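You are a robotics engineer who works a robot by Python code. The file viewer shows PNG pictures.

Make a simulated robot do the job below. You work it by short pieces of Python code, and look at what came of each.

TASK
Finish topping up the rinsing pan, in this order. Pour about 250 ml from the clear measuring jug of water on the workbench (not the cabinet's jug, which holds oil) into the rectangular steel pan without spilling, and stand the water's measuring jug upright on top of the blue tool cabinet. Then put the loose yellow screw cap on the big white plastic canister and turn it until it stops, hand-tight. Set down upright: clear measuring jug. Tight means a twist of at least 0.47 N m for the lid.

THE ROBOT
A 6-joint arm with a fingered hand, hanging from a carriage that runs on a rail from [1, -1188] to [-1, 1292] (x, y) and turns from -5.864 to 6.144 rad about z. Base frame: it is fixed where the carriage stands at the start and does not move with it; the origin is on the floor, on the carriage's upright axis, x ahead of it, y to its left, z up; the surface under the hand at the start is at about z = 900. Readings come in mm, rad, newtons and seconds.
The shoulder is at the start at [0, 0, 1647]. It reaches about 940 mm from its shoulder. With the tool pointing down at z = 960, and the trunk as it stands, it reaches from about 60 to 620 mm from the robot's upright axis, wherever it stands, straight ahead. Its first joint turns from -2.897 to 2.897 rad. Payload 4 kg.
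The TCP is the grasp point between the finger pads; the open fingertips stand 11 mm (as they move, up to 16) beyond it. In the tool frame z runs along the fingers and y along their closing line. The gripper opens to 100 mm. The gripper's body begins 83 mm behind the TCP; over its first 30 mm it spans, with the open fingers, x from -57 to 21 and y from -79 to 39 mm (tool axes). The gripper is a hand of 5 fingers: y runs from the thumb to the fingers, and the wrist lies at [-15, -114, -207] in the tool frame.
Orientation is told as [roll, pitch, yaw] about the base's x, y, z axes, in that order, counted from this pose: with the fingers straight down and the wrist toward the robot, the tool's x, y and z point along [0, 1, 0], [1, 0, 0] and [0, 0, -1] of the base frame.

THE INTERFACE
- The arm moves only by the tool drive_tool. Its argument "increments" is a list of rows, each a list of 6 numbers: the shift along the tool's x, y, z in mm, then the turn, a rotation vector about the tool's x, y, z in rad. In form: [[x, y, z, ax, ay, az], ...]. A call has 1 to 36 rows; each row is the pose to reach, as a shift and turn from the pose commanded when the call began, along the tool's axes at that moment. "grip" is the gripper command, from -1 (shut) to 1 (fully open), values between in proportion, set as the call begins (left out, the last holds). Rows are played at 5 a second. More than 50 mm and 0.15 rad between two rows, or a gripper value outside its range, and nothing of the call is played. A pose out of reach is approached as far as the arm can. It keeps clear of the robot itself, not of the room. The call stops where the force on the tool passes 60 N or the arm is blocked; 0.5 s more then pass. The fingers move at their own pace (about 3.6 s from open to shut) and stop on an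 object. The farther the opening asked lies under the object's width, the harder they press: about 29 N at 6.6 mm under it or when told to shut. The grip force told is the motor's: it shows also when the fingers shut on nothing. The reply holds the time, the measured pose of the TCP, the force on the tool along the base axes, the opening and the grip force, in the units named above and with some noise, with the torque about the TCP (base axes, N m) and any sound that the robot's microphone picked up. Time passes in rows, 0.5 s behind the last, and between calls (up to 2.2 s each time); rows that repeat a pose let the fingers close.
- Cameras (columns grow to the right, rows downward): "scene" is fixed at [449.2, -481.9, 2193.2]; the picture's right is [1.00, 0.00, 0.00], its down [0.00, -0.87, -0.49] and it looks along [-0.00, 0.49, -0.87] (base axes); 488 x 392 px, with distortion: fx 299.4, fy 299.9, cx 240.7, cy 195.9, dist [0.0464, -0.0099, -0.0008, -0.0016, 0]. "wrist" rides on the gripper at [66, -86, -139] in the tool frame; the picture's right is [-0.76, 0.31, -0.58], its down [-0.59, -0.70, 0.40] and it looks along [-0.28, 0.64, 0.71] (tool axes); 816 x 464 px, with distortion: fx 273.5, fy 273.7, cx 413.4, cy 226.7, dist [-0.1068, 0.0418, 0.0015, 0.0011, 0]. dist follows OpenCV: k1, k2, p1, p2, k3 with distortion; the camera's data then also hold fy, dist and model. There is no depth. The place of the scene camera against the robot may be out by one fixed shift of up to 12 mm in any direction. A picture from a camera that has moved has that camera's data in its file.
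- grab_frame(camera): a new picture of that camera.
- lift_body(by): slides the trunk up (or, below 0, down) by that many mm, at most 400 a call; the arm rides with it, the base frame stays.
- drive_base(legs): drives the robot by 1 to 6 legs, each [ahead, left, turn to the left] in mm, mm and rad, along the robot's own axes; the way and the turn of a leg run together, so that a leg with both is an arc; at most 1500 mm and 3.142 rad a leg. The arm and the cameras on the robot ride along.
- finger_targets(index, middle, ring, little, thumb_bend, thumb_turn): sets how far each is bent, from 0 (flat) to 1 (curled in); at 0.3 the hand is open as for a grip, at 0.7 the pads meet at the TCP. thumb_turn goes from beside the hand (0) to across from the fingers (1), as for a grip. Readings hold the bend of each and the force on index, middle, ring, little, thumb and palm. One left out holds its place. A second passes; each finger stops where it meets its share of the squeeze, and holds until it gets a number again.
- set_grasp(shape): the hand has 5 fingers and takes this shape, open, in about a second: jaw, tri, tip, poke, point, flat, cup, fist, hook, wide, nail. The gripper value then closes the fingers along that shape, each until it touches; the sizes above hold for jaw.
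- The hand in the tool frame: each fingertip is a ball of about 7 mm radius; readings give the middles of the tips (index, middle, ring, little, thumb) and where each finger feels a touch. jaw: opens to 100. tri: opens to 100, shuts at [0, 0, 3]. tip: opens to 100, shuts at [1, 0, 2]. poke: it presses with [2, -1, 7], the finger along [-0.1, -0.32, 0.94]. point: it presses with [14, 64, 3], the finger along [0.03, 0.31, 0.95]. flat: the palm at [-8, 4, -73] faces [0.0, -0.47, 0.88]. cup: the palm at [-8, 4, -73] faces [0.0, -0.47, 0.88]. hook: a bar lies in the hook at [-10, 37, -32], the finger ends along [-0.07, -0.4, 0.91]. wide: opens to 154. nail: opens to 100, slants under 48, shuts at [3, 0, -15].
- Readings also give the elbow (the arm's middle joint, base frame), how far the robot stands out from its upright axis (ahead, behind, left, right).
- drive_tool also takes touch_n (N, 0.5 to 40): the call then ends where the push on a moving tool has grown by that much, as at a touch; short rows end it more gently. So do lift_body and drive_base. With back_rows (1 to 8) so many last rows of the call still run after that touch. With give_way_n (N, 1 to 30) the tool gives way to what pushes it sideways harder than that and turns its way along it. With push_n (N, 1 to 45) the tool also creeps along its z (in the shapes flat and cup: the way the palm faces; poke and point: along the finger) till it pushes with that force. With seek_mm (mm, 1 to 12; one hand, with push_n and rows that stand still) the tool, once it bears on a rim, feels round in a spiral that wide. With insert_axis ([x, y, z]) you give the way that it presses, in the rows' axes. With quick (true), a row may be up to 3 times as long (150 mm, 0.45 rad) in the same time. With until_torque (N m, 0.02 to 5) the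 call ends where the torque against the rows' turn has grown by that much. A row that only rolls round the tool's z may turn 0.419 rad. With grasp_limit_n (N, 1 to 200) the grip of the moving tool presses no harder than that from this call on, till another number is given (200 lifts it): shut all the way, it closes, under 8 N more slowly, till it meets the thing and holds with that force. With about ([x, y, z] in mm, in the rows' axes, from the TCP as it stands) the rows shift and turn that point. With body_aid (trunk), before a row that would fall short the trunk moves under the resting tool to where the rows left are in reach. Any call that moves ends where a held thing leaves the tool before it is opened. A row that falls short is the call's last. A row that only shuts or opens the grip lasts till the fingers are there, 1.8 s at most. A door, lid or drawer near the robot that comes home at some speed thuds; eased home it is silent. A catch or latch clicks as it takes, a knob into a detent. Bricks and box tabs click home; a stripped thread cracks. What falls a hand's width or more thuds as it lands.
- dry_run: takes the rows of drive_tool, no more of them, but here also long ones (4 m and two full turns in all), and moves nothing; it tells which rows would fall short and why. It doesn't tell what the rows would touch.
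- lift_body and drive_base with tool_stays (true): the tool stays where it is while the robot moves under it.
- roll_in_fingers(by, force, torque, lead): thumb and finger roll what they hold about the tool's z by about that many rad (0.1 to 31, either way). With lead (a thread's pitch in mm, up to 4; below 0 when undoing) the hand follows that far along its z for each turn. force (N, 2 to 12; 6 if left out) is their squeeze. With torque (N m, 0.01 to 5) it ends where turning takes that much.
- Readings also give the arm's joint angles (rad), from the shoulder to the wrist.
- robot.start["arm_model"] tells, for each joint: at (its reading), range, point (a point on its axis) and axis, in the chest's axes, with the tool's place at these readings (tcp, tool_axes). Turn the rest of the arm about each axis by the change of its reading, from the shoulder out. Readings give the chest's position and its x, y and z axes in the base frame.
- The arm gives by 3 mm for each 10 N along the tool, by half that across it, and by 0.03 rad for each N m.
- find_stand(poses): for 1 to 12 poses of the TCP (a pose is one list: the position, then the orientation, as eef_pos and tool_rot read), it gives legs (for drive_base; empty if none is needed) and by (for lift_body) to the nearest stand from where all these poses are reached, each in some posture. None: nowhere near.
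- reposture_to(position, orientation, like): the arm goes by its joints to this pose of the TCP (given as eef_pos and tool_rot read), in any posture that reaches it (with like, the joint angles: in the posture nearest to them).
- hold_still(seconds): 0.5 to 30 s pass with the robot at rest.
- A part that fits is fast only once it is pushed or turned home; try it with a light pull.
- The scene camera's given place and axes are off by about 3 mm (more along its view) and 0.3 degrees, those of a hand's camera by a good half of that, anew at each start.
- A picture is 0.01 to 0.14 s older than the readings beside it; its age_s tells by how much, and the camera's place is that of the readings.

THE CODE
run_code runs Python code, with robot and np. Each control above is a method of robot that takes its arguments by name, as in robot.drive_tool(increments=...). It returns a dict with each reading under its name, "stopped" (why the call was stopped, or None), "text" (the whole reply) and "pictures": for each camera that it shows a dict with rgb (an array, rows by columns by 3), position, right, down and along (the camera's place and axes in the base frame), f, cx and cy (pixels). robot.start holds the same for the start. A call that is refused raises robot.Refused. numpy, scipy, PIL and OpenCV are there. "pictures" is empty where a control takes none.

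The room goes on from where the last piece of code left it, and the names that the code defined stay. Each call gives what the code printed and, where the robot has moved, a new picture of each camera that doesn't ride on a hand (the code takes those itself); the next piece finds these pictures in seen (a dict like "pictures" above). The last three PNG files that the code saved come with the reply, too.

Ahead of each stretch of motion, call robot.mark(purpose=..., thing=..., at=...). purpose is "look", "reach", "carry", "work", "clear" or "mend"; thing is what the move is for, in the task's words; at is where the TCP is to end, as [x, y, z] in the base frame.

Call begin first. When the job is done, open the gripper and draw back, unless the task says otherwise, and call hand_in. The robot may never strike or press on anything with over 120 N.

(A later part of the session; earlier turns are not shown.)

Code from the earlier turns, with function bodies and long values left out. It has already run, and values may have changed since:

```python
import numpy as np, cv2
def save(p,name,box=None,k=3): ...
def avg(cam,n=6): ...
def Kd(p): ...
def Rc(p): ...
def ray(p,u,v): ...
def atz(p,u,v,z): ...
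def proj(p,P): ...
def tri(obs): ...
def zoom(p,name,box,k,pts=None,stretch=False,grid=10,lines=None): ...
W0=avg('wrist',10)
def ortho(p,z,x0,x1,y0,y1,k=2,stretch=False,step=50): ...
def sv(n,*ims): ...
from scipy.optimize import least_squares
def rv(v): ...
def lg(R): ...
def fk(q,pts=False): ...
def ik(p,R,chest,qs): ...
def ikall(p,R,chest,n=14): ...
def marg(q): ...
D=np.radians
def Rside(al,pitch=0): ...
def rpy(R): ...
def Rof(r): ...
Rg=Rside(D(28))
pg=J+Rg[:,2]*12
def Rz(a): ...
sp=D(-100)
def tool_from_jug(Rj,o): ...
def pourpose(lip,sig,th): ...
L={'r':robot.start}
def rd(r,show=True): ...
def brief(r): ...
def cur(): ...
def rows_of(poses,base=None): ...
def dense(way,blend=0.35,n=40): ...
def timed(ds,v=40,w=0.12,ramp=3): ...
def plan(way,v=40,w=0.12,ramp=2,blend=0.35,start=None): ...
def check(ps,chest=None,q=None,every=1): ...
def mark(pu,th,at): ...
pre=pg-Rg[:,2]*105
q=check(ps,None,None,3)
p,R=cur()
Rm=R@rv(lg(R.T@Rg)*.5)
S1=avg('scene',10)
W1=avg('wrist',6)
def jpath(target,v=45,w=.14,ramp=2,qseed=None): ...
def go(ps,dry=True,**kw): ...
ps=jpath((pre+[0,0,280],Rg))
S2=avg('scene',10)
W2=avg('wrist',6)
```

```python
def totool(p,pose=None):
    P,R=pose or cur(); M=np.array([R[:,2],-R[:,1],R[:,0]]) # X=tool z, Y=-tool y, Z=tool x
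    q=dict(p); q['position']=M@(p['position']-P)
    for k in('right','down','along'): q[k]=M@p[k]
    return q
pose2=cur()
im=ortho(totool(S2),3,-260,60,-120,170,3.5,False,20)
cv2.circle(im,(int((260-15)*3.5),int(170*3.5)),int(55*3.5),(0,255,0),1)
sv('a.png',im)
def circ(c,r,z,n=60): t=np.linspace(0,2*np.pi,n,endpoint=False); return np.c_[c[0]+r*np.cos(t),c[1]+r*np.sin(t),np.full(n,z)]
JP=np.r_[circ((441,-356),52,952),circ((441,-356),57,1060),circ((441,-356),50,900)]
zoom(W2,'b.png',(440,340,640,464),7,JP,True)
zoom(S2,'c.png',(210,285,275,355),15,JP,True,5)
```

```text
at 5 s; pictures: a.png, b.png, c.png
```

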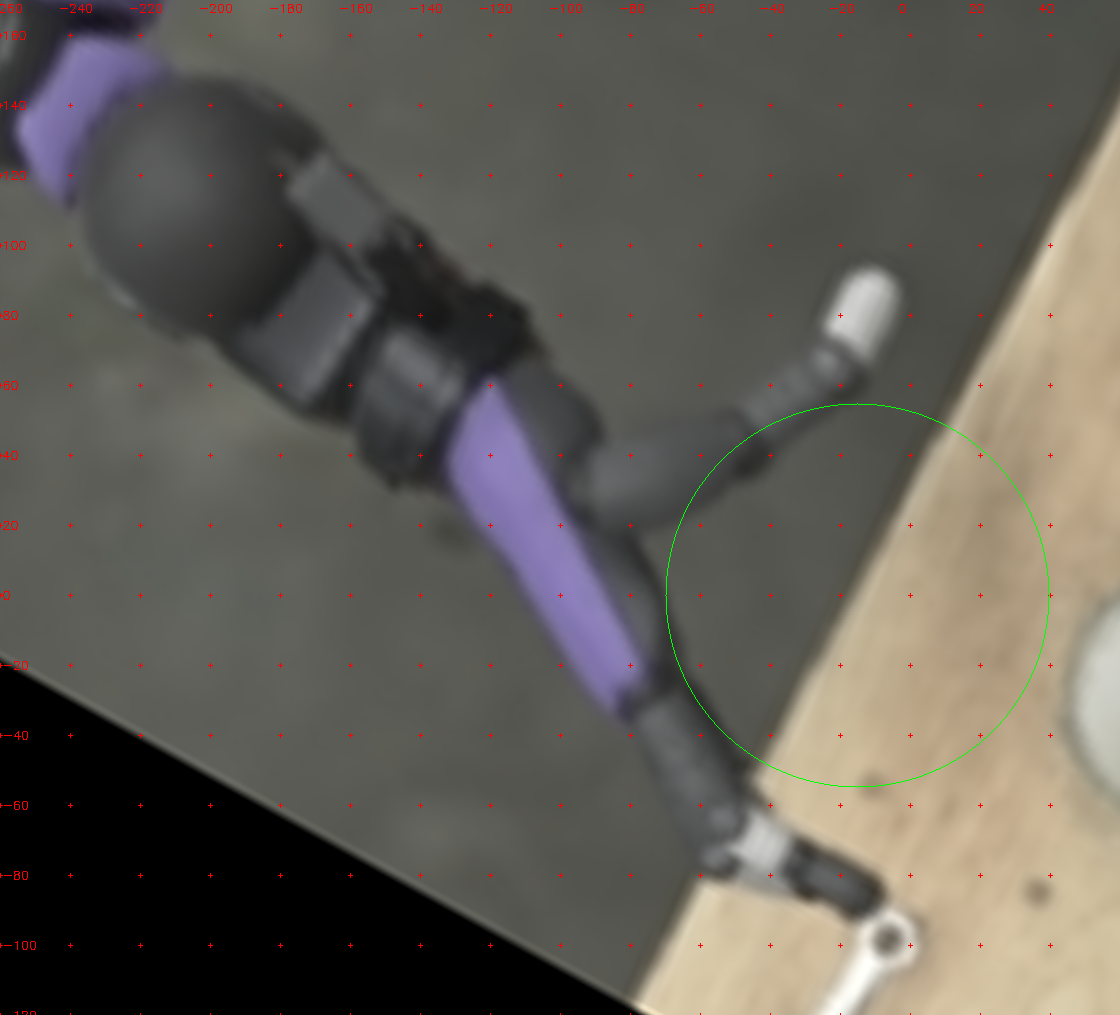

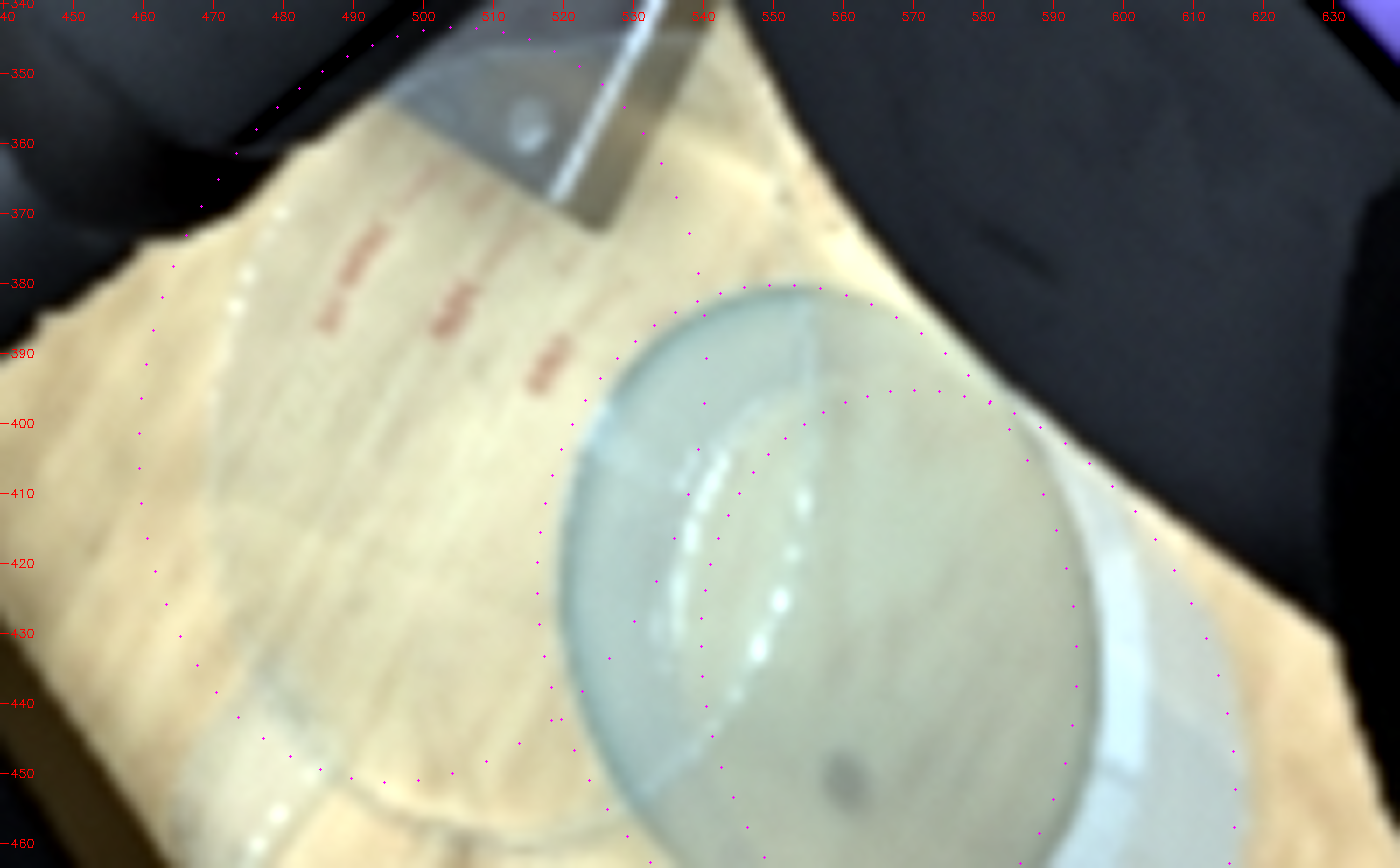

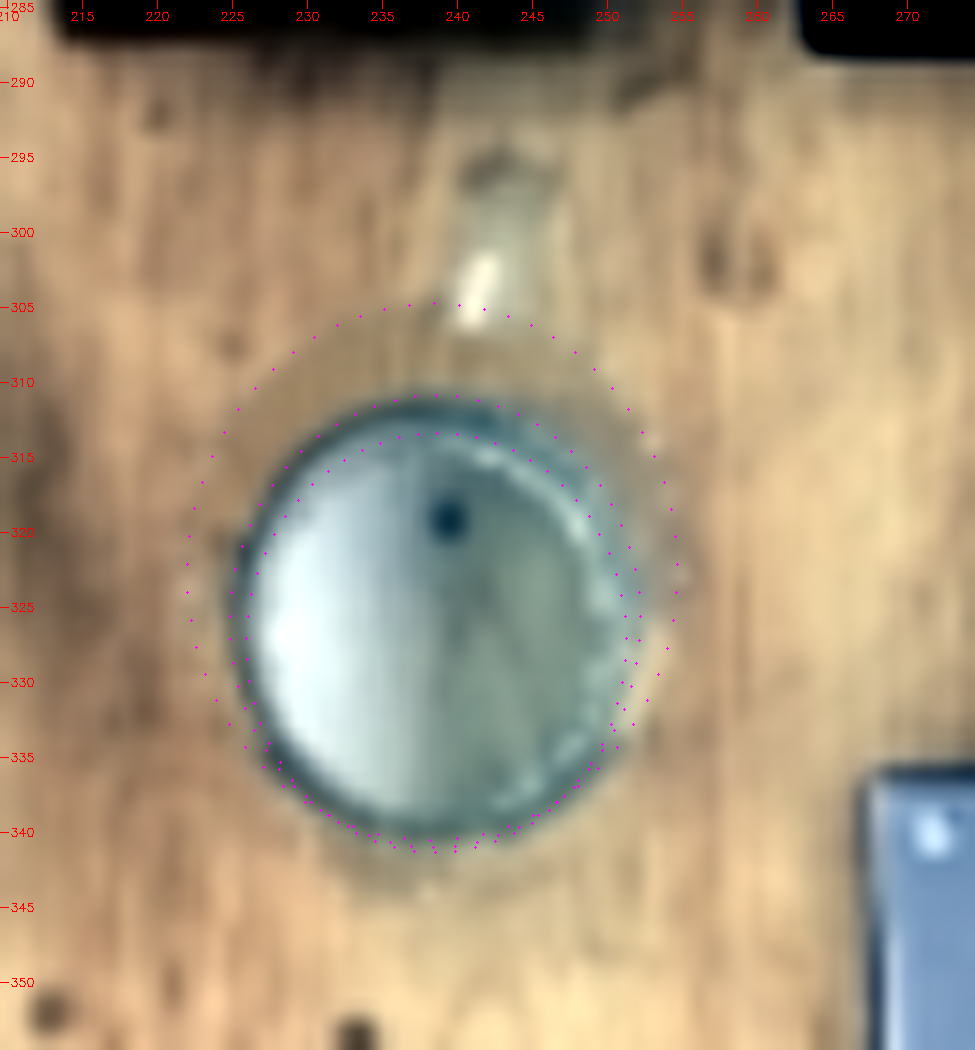

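```python
wat=[(W2,u,v) for u,v in[(553,380.3),(535,386),(523,402),(519.3,424),(524,446),(533,459),(597,435),(594,455),(594,413)]]+[(W0,u,v) for u,v in[(262,374.3),(285,383),(296,407),(290,432),(270,456),(235,384),(216,406),(207.7,435),(213,457)]]
rim=[(W2,u,v) for u,v in[(475,379),(470,400),(471,425),(487,451),(515,459.3),(551,425),(554.5,411),(541,447)]]+[(W0,u,v) for u,v in[(280,369.5),(303,378),(315,394),(320.5,420),(204,427),(197,450)]]
def f(x):
    return [np.linalg.norm(atz(p,u,v,x[2])[:2]-x[:2])-x[3] for p,u,v in wat]+[np.linalg.norm(atz(p,u,v,x[4])[:2]-x[:2])-x[5] for p,u,v in rim]
r=least_squares(f,[441,-356,946,52,1043,59]);print(r.x,r.fun.round(1))
mark('reach','clear measuring jug',[357,-400,975])
brief(robot.lift_body(by=-285))
S3=avg('scene',10);W3=avg('wrist',8)
save(W3,'a.png',k=2); zoom(S3,'b.png',(130,270,290,392),8)
```

```text
[ 439.539 -357.354  948.088   52.329 1040.92    59.531] [ 0.5  1.2  0.5 -0.5 -0.3 -1.6 -0.3 -0.2  1.1  0.6 -0.4  0.4 -0.1 -0.5  0.9 -0.  -0.7 -0.5  0.6 -0.2  1.1  0.3 -0.3 -0.3 -0.2  1.8 -0.5 -0.5 -1.4 -0.8  0.
  0.3]
{'t': 9.2, 'stopped': None, 'eef_pos': [357.2, -398.1, 975.2], 'tool_rot': [1.572, 0.008, -1.077], 'force': [0.0, 0.3, 0.2], 'torque': [0.01, 0.0, 0.02], 'width': 153.6, 'gripper_force': 0.1, 'finger forces': [0.0, 0.1, 0.1, 0.0, 0.0, 0.1], 'joint angles': [1.459, 0.284, 0.0, 1.218, -1.307, 0.014, 1.511], 'chest position': [-0.3, -1.0, 1362.5]} {}
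at 9 s; pictures: scene, a.png, b.png
```

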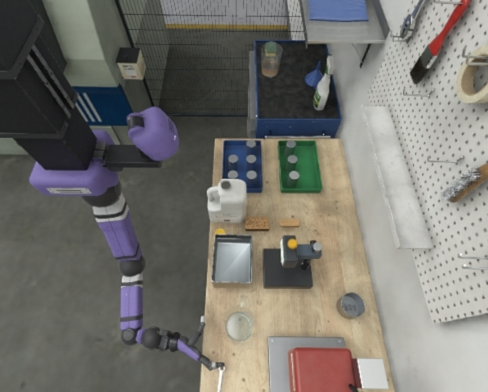

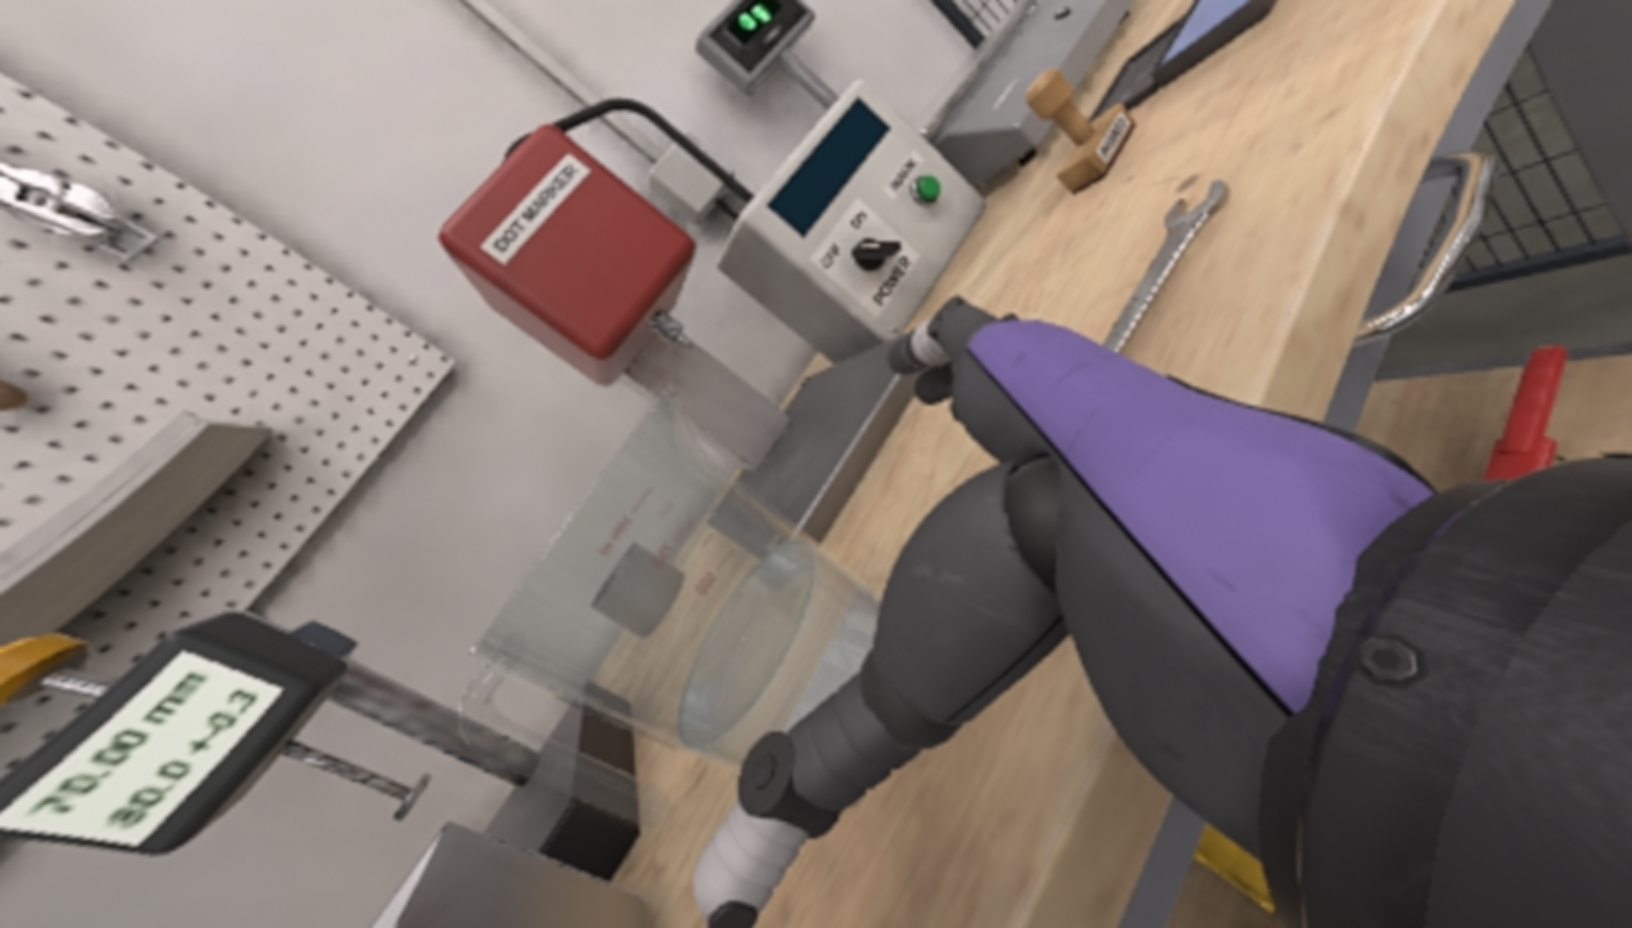

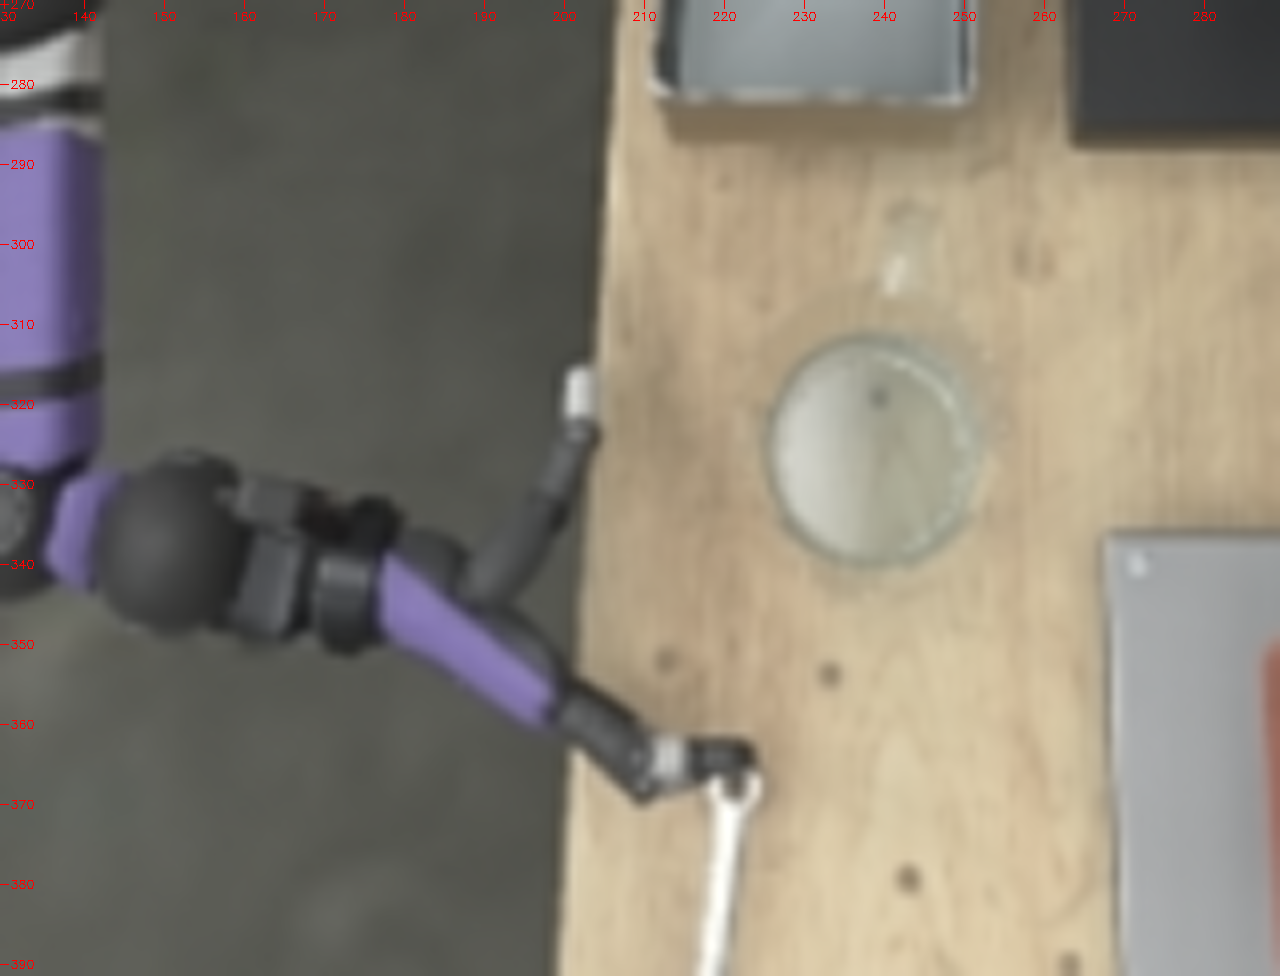

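```python
def view(p,target,f=900,size=(1000,800),up=(0,0,1),pts=None,stretch=False):
    a=np.array(target,float)-p['position'];a/=np.linalg.norm(a);rt=np.cross(a,up);rt/=np.linalg.norm(rt);dn=np.cross(a,rt)
    q=dict(position=p['position'],right=rt,down=dn,along=a,f=f,fy=f,cx=size[0]/2,cy=size[1]/2,dist=np.zeros(5))
    U,V=np.meshgrid(np.arange(size[0]),np.arange(size[1]));c=(np.stack([(U-q['cx'])/f,(V-q['cy'])/f,np.ones(U.shape)],-1).reshape(-1,3)@Rc(q).T)@Rc(p)
    x=c[:,0]/c[:,2];y=c[:,1]/c[:,2];r2=x*x+y*y;d=p['dist'];g=1+d[0]*r2+d[1]*r2*r2
    u=p['f']*(x*g+2*d[2]*x*y+d[3]*(r2+2*x*x))+p['cx'];v=p['fy']*(y*g+d[2]*(r2+2*y*y)+2*d[3]*x*y)+p['cy'];u[c[:,2]<=0]=-99
    im=cv2.remap(np.asarray(p['rgb'],np.float32),u.reshape(U.shape).astype(np.float32),v.reshape(U.shape).astype(np.float32),cv2.INTER_CUBIC)
    if stretch:
        m=im.sum(2)>0;lo=np.percentile(im[m],8,axis=0);hi=np.percentile(im[m],99.5,axis=0); im=(im-lo)/(hi-lo)*255
    im=np.ascontiguousarray(np.clip(im,0,255).astype(np.uint8))
    if pts is not None:
        for u,v in proj(q,pts): cv2.circle(im,(int(round(u)),int(round(v))),1,(255,0,255),-1)
    q['rgb']=im; return q
jc=np.array([439.6,-357.2])
JP=np.r_[circ(jc,52.3,948),circ(jc,60,1041),circ(jc,50,900),[[jc[0]+70*np.cos(sp),jc[1]+70*np.sin(sp),1041]]]
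V3=view(W3,[445,-340,975],1200,(1300,1000),pts=JP,stretch=True); sv('a.png',V3['rgb'])
sv('b.png',ortho(S3,1041,360,520,-450,-250,4,True,20),ortho(W0,1041,360,520,-450,-250,4,True,20))
```

```text
at 9 s; pictures: a.png, b.png
```

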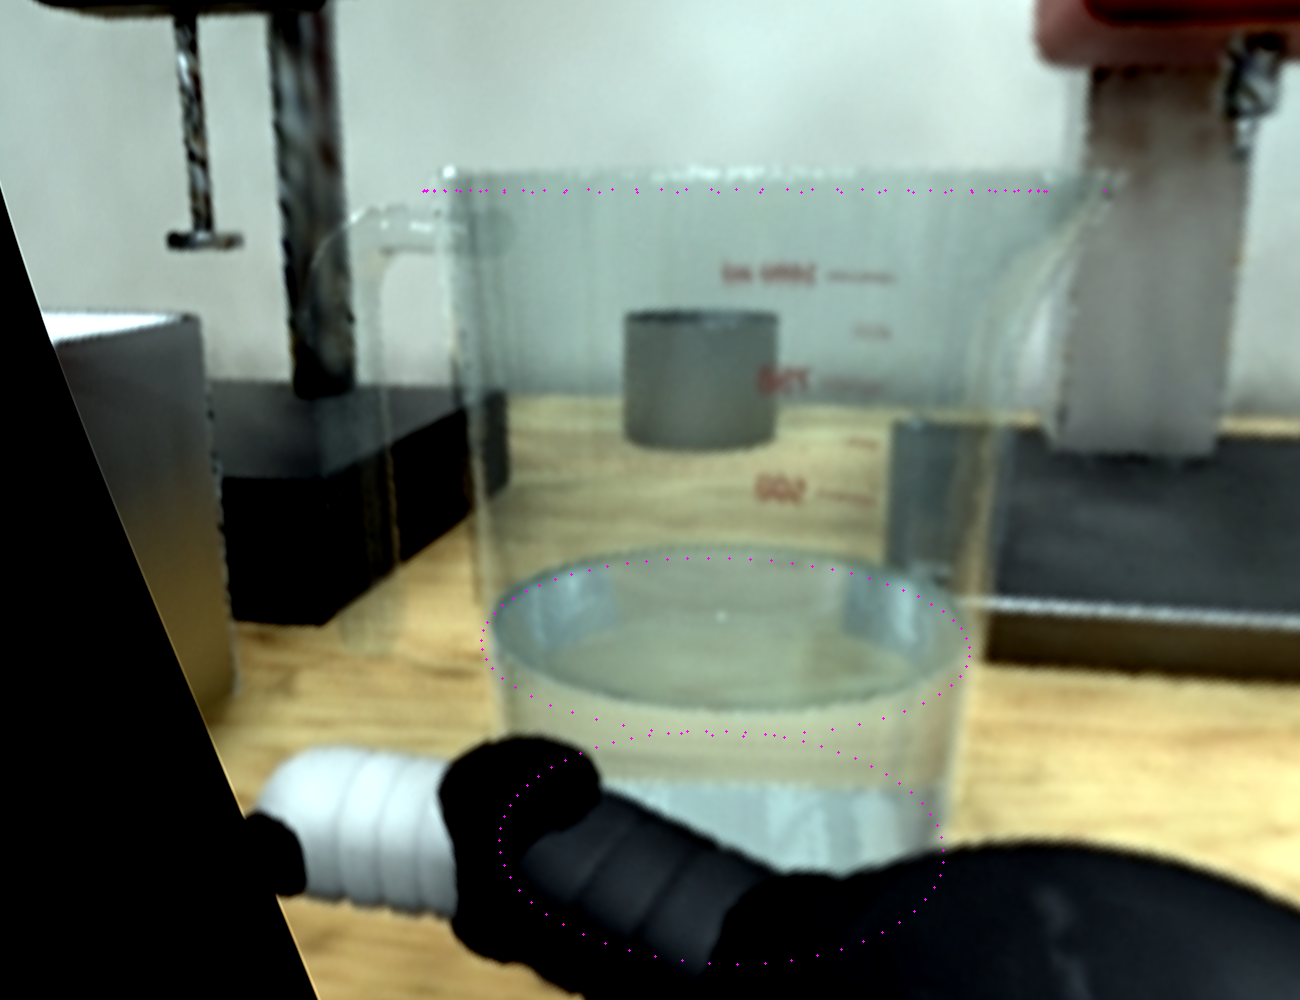

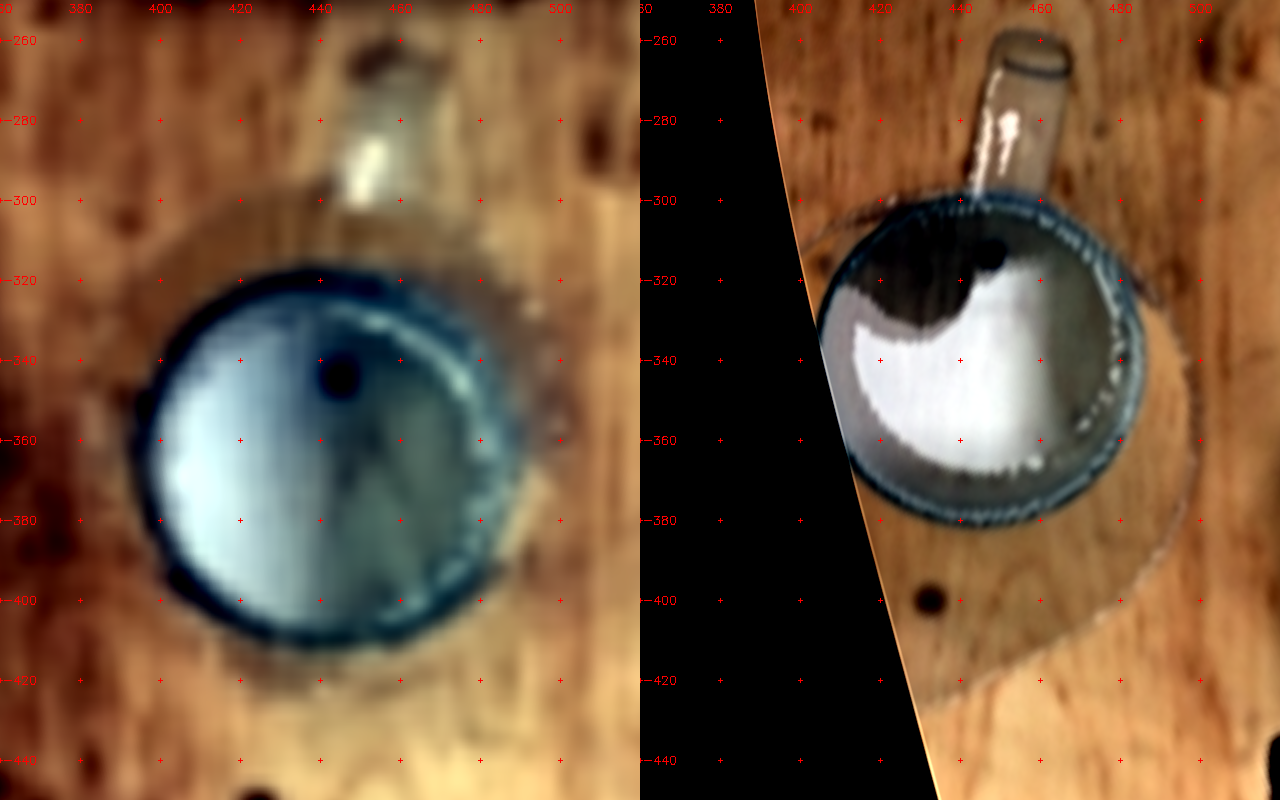

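```python
jc=np.array([440.5,-358.0])
pg=np.r_[jc,972]-Rg@np.array([0,5,-7.])
mark('reach','clear measuring jug',pg)
go(plan([(pg,Rg)],22,.1,ramp=2))
S4=avg('scene',10);W4=avg('wrist',8)
save(W4,'a.png',k=2); sv('b.png',ortho(totool(S4),0,-140,100,-120,120,4,False,20))
```

```text
{'t': 10.9, 'stopped': None, 'eef_pos': [442.9, -352.0, 971.4], 'tool_rot': [1.568, -0.001, -1.082], 'force': [0.0, 0.3, 0.5], 'torque': [0.0, 0.02, 0.0], 'width': 153.6, 'gripper_force': 0.2, 'finger forces': [0.0, 0.1, 0.0, 0.1, 0.2, 0.0], 'joint angles': [1.201, 0.208, 0.0, 1.321, -1.045, 0.019, 1.531], 'chest position': [-0.3, -1.1, 1362.5]} {"joints allow a turn about the tool's z of": [0.873, -0.524]}
at 11 s; pictures: scene, a.png, b.png
```

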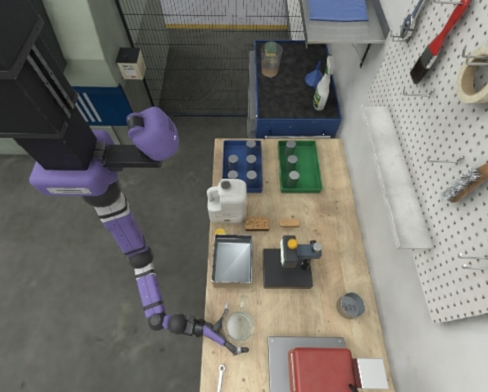

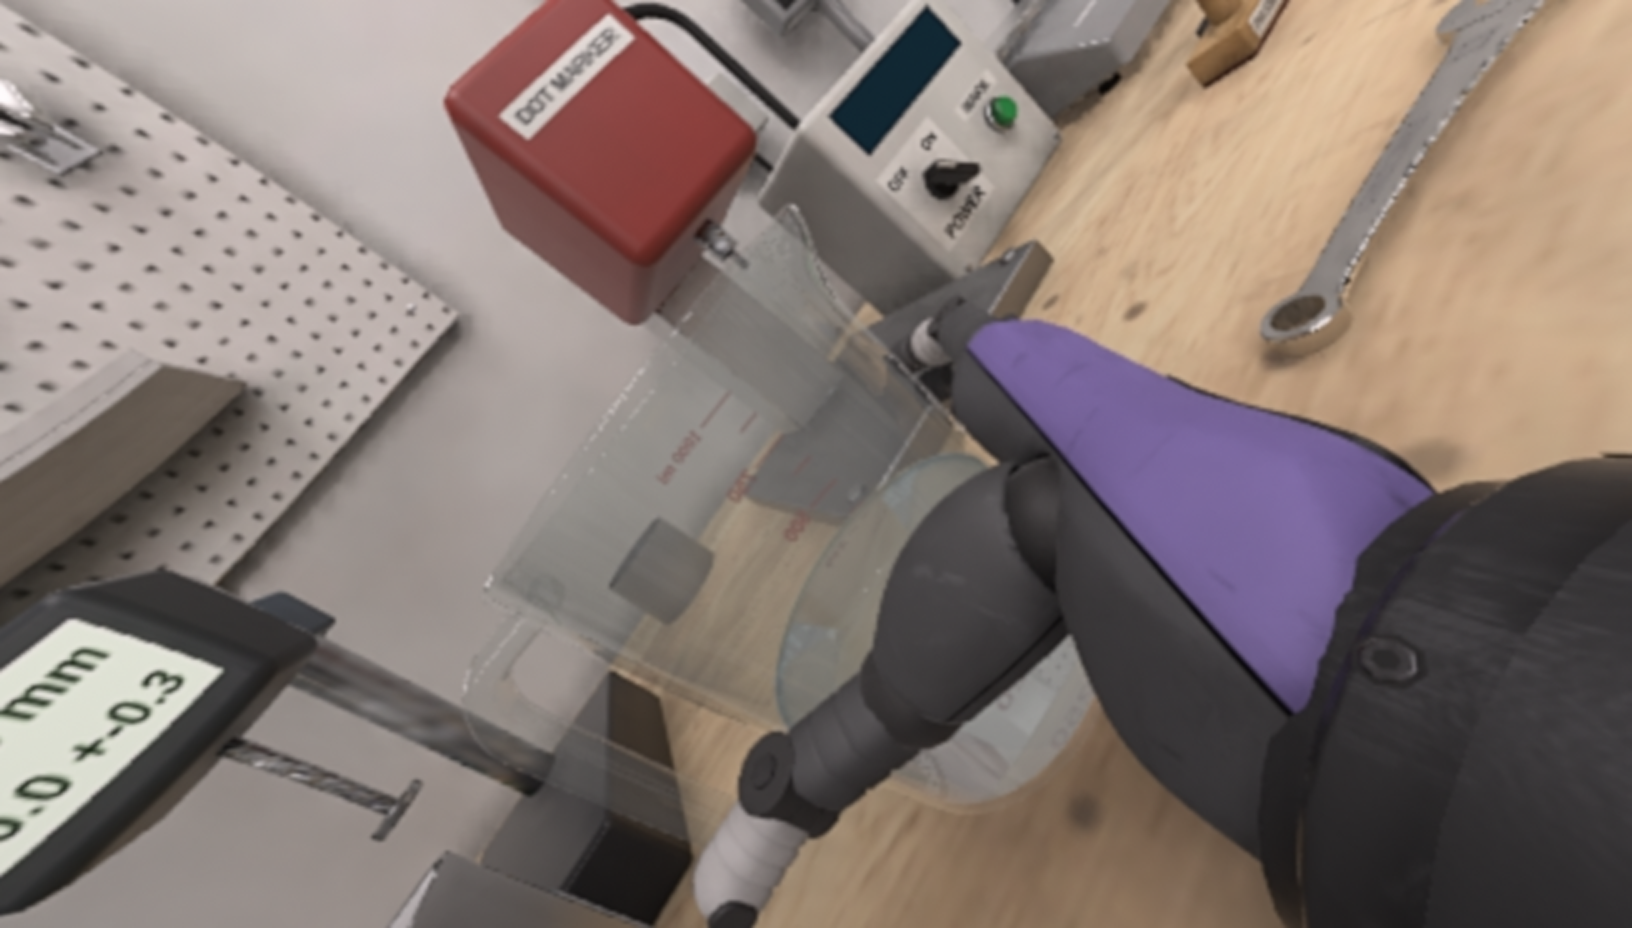

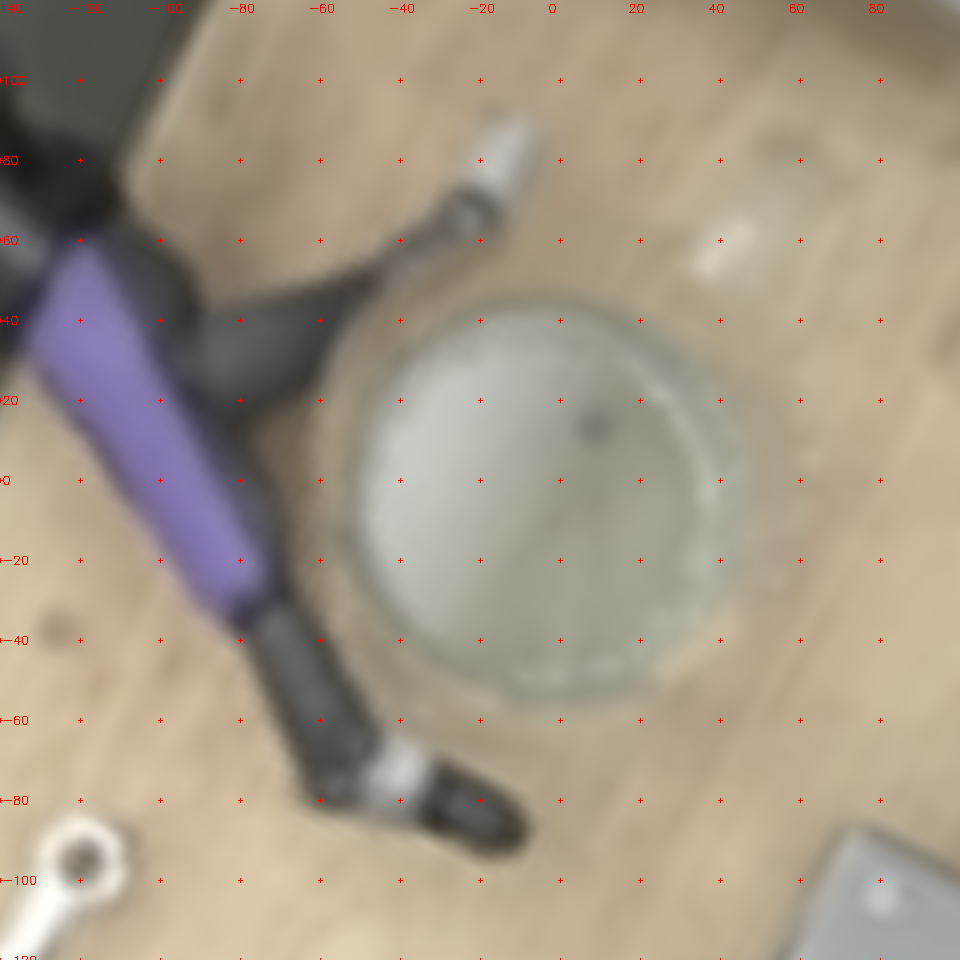

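```python
r=rd(robot.drive_tool(increments=[[0,-1.5,4,0,0,0]]*9,grip=-1))
S5=avg('scene',10);W5=avg('wrist',8); pose5=cur()
save(W5,'a.png',k=2); sv('b.png',ortho(totool(S5),0,-140,100,-120,120,4,False,20))
```

```text
t: 13.2
eef_pos: [445.7, -350.6, 972.4]
tool_rot: [1.567, -0.005, -1.085]
force: [0.7, -1.6, 0.0]
mean force: [-0.54, -0.72, -0.22]
torque: [0.12, -0.07, 0.05]
width: 124.8
gripper_force: 28.6
shape: wide
bend: [0.26, 0.28, 0.25, 0.22, 0.0, 1.0]
finger forces: [13.8, 14.1, 0.0, 0.5, 24.3, 0.0]
fingertips: [[5.5, 65.2, -7.0], [-10.5, 61.2, 1.9], [-27.5, 66.0, -5.3], [-44.1, 60.4, -26.4], [1.0, -65.7, -0.7]]
touch: [[7.9, 55.7, -34.1], [-10.7, 55.0, -15.4], -, [-43.2, 43.6, -37.8], [-2.7, -45.7, -32.1]]
joint angles: [1.192, 0.201, 0.0, 1.333, -1.033, 0.017, 1.536]
elbow: [41.0, -100.2, 1005.9]
joints allow a turn about the tool's z of: [0.873, -0.524]
trunk travel left (down, up): [-315.0, 285.0]
robot x, y, heading: [3.5, 0.9, -0.003]
stands out: [486.0, 94.0, 94.0, 434.0]
chest position: [-0.2, -1.3, 1362.5]
chest axes: [[1.0, 0.0, 0.0001], [0.0, 1.0, -0.0003], [-0.0001, 0.0003, 1.0]]
at 13 s; pictures: scene, a.png, b.png
```

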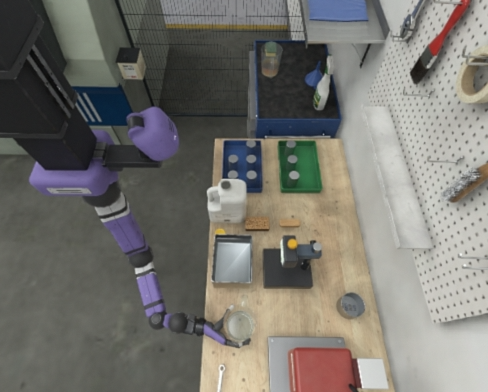

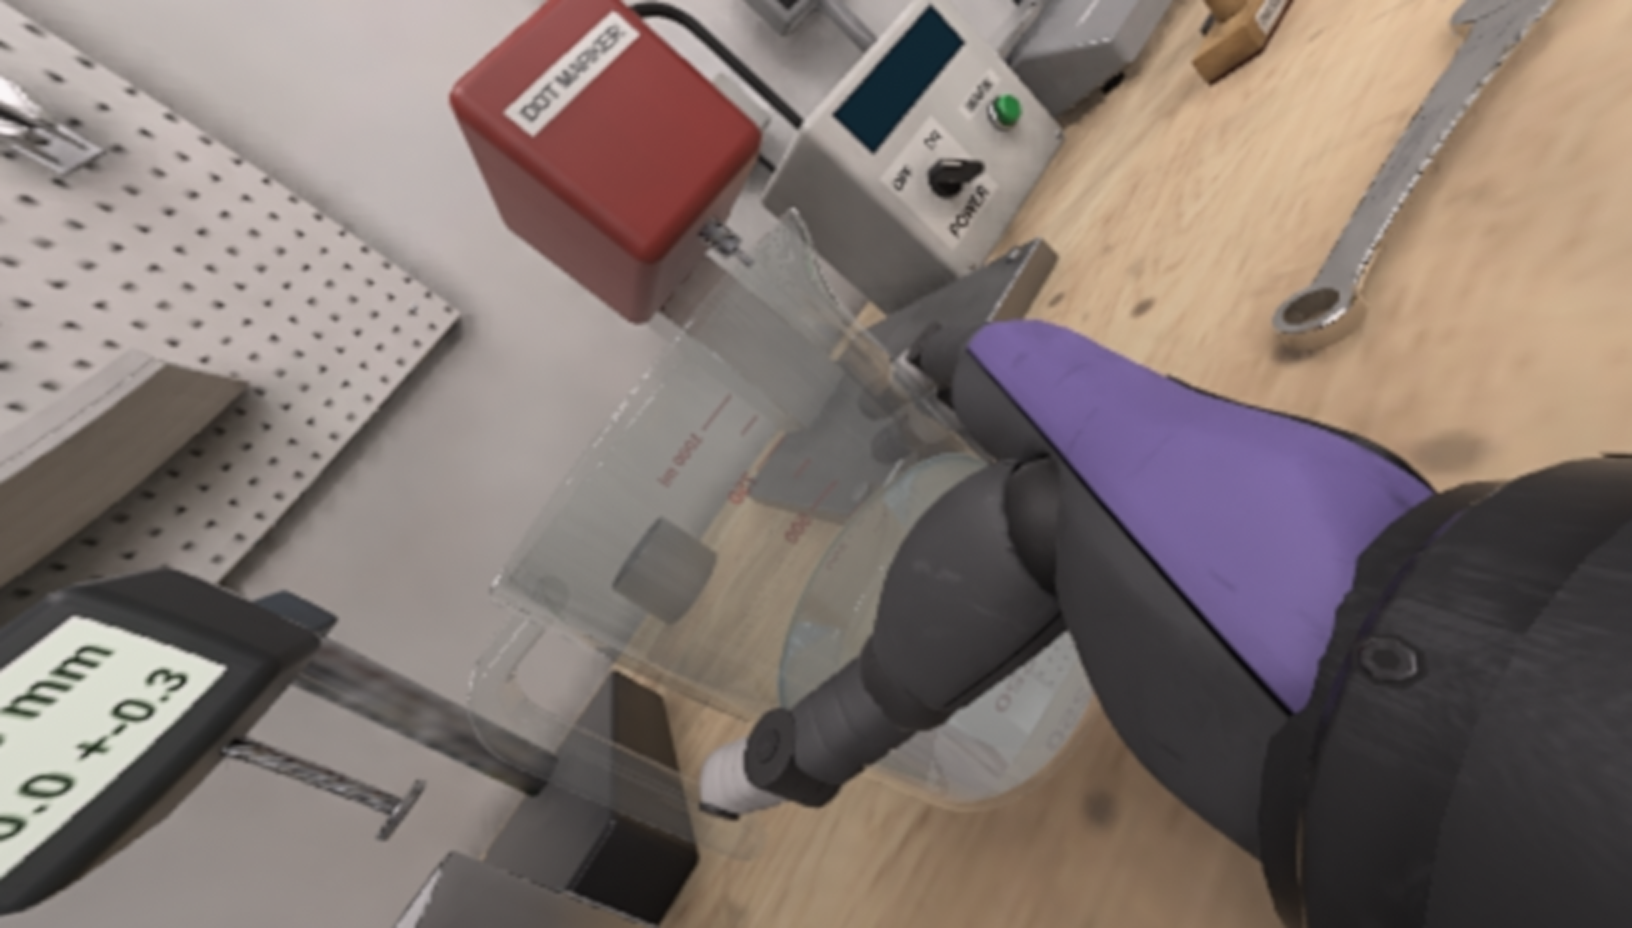

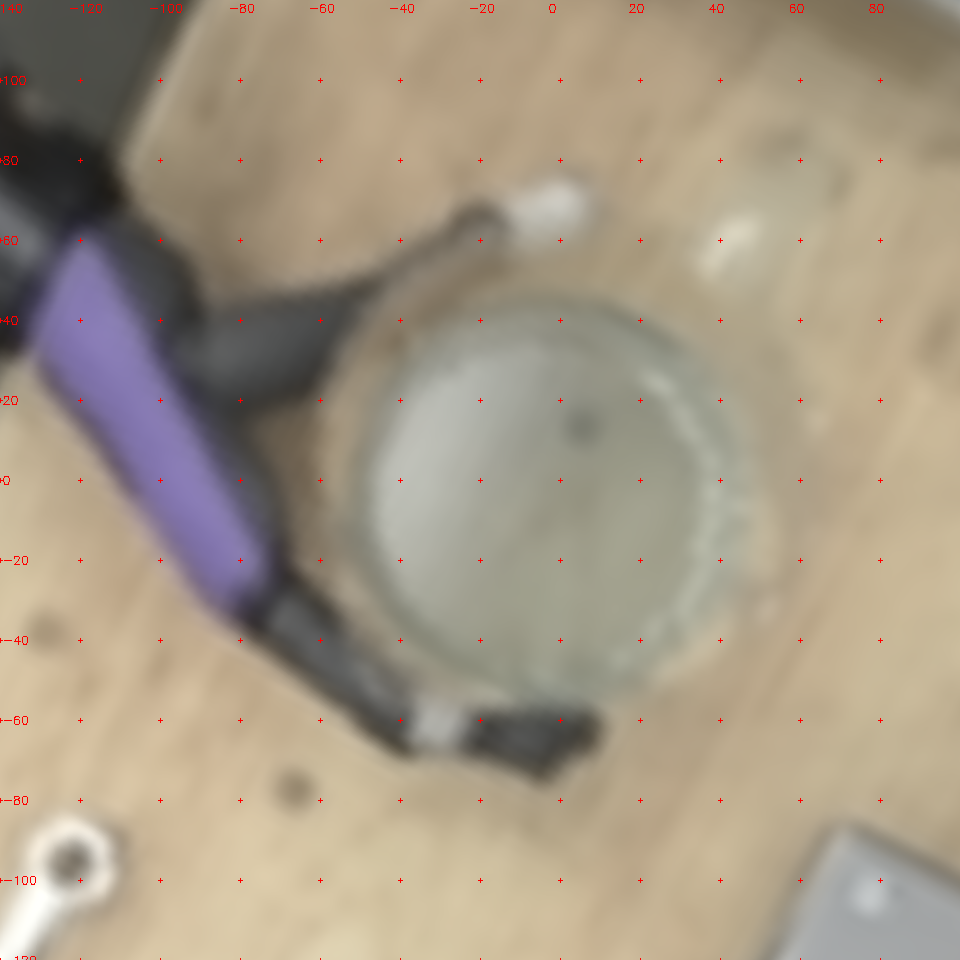

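```python
mark('carry','clear measuring jug',pose5[0]+[0,0,14])
go(plan([(pose5[0]+[0,0,14],pose5[1])],6,.1,ramp=1))
W6=avg('wrist',6)
r=rd(robot.hold_still(seconds=2))
W7=avg('wrist',6);S7=avg('scene',8)
def crop(p,box,k): return np.clip(cv2.resize(np.asarray(p['rgb'],np.float32)[box[1]:box[3],box[0]:box[2]],None,fx=k,fy=k,interpolation=cv2.INTER_CUBIC),0,255).astype(np.uint8)
def shift(A,B,c,h=10,s=14):
    a=crop(A,(c[0]-h,c[1]-h,c[0]+h,c[1]+h),4).astype(np.float32);b=crop(B,(c[0]-h-s,c[1]-h-s,c[0]+h+s,c[1]+h+s),4).astype(np.float32)
    g=lambda x:(lambda y:y-cv2.GaussianBlur(y,(0,0),10))(x[...,0]-1.5*x[...,1]+.5*x[...,2])
    m=cv2.matchTemplate(g(b),g(a),cv2.TM_CCOEFF_NORMED);_,v,_,l=cv2.minMaxLoc(m);return np.array(l)/4-s,round(v,2)
for c in[(341,229),(400,263)]: print(shift(W5,W6,c,14),shift(W6,W7,c,14))
bx=(220,80,560,440);sv('a.png',crop(W5,bx,2.5),crop(W7,bx,2.5))
```

```text
{'t': 14.4, 'stopped': None, 'eef_pos': [445.1, -349.1, 986.5], 'tool_rot': [1.567, -0.004, -1.083], 'force': [0.7, -0.4, -6.1], 'torque': [0.01, -0.02, 0.0], 'width': 111.5, 'gripper_force': 29.2, 'finger forces': [8.2, 12.6, 0.0, 3.3, 21.9, 0.0], 'joint angles': [1.192, 0.194, 0.0, 1.389, -1.033, -0.005, 1.578], 'chest position': [-0.6, -0.8, 1362.5]} {'touch': [[8.0, 51.8, -27.1], [-11.7, 51.5, 2.1], None, [-44.3, 39.2, -39.4], [-0.6, -50.2, -31.2]], "joints allow a turn about the tool's z of": [0.873, -0.524]}
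t: 16.4
eef_pos: [445.2, -349.1, 986.5]
tool_rot: [1.567, -0.004, -1.083]
force: [0.1, -0.3, -4.9]
mean force: [0.0, 0.02, -5.38]
torque: [0.0, -0.06, -0.02]
width: 110.9
gripper_force: 28.7
shape: wide
bend: [0.31, 0.32, 0.25, 0.31, 0.1, 0.98]
finger forces: [6.9, 13.2, 0.1, 4.3, 22.9, 0.0]
fingertips: [[5.8, 59.2, -5.1], [-11.6, 54.6, 3.6], [-27.5, 66.0, -5.3], [-44.5, 52.7, -21.2], [0.0, -64.3, 0.0]]
touch: [[7.7, 51.6, -25.8], [-11.0, 49.9, 2.5], -, [-44.2, 40.4, -35.0], [1.3, -51.0, -30.7]]
joint angles: [1.192, 0.194, 0.0, 1.388, -1.033, -0.003, 1.576]
elbow: [40.6, -100.8, 1006.1]
trunk travel left (down, up): [-315.0, 285.0]
robot x, y, heading: [3.5, 0.9, -0.003]
stands out: [485.0, 94.0, 94.0, 430.0]
chest position: [-0.5, -0.8, 1362.5]
chest axes: [[1.0, 0.0, -0.0003], [0.0, 1.0, 0.0002], [0.0003, -0.0002, 1.0]]
(array([-0.25,  8.75]), 0.86) (array([-1.  ,  0.25]), 0.81)
(array([0.25, 7.75]), 0.81) (array([-0.75,  0.5 ]), 0.81)
at 16 s; pictures: scene, a.png
```

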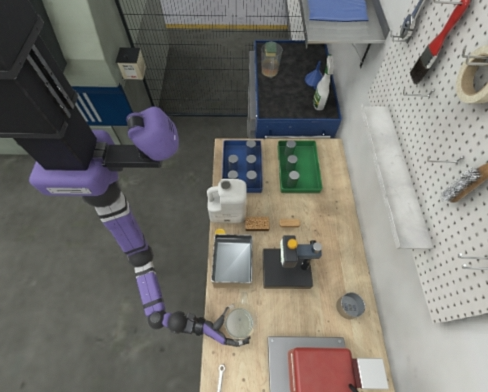

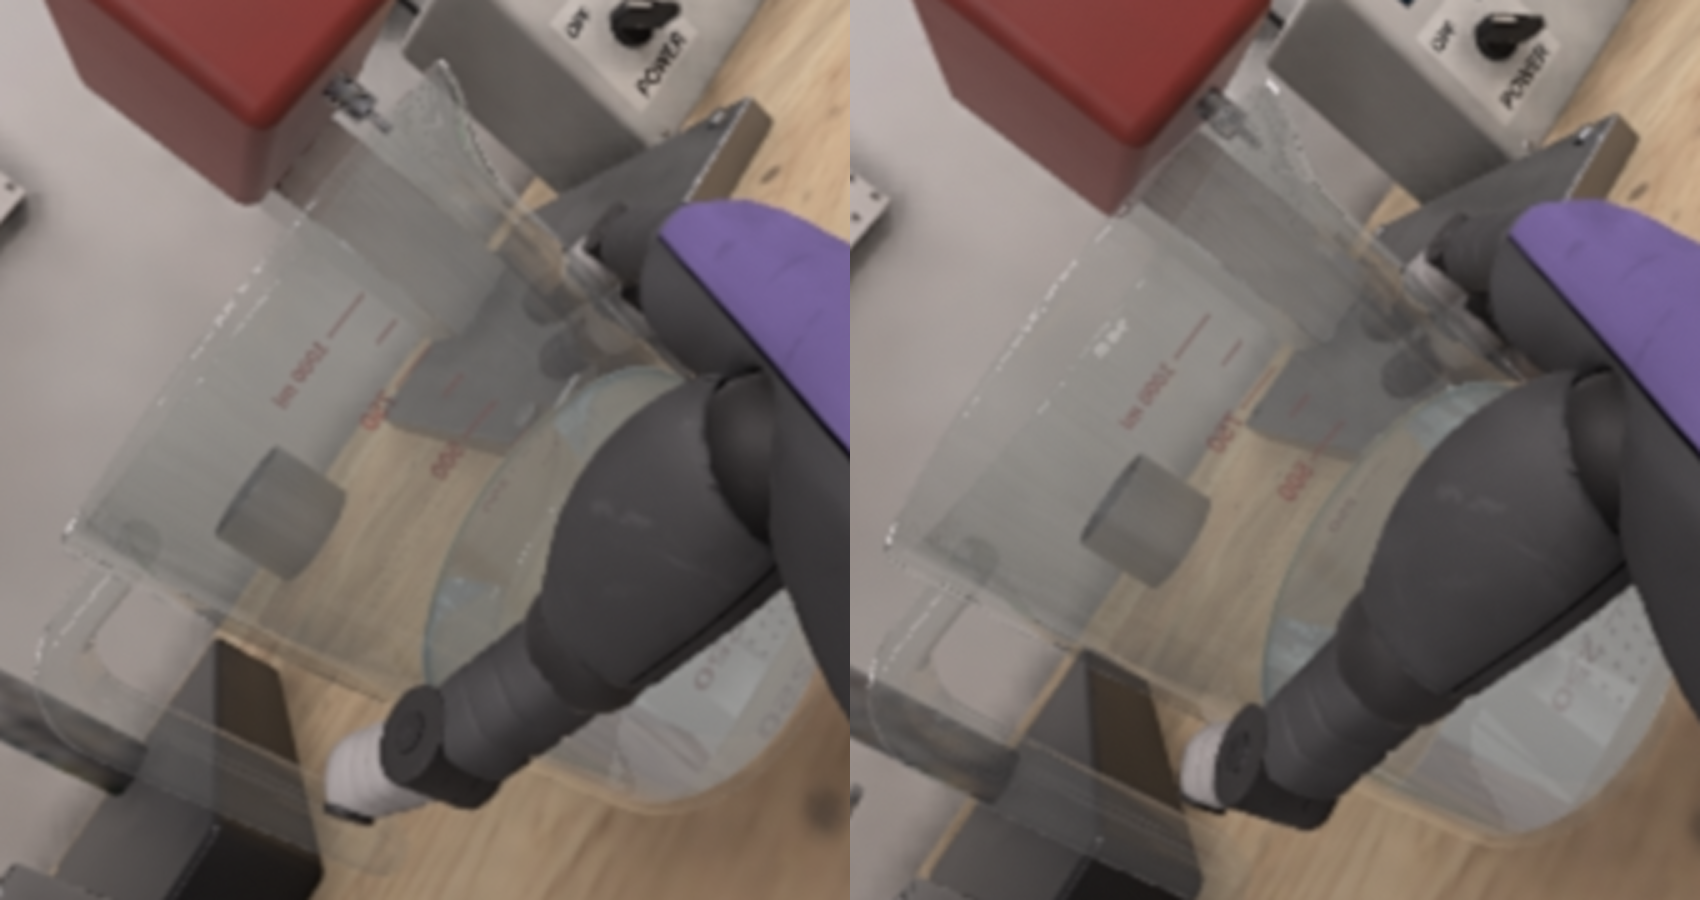

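```python
W8=avg('wrist',8)
for c in[(340,238),(400,271)]: print(shift(W7,W8,c,14))
JP=np.r_[circ(jc,52.3,951),circ(jc,60,1044),circ(jc,50,900),[[jc[0]+73*np.cos(sp),jc[1]+73*np.sin(sp),1044]]]
V4=view(W4,[445,-350,985],800,(1300,1000),pts=JP,stretch=True); sv('a.png',V4['rgb'])
V8=view(W8,[447,-348,1000],800,(1300,1000),pts=JP+[2,8,14],stretch=True); sv('b.png',V8['rgb'])
sv('c.png',ortho(totool(S7),0,-140,100,-120,120,4,False,20))
```

```text
(array([0., 0.]), 0.87)
(array([0., 0.]), 0.9)
at 16 s; pictures: a.png, b.png, c.png
```

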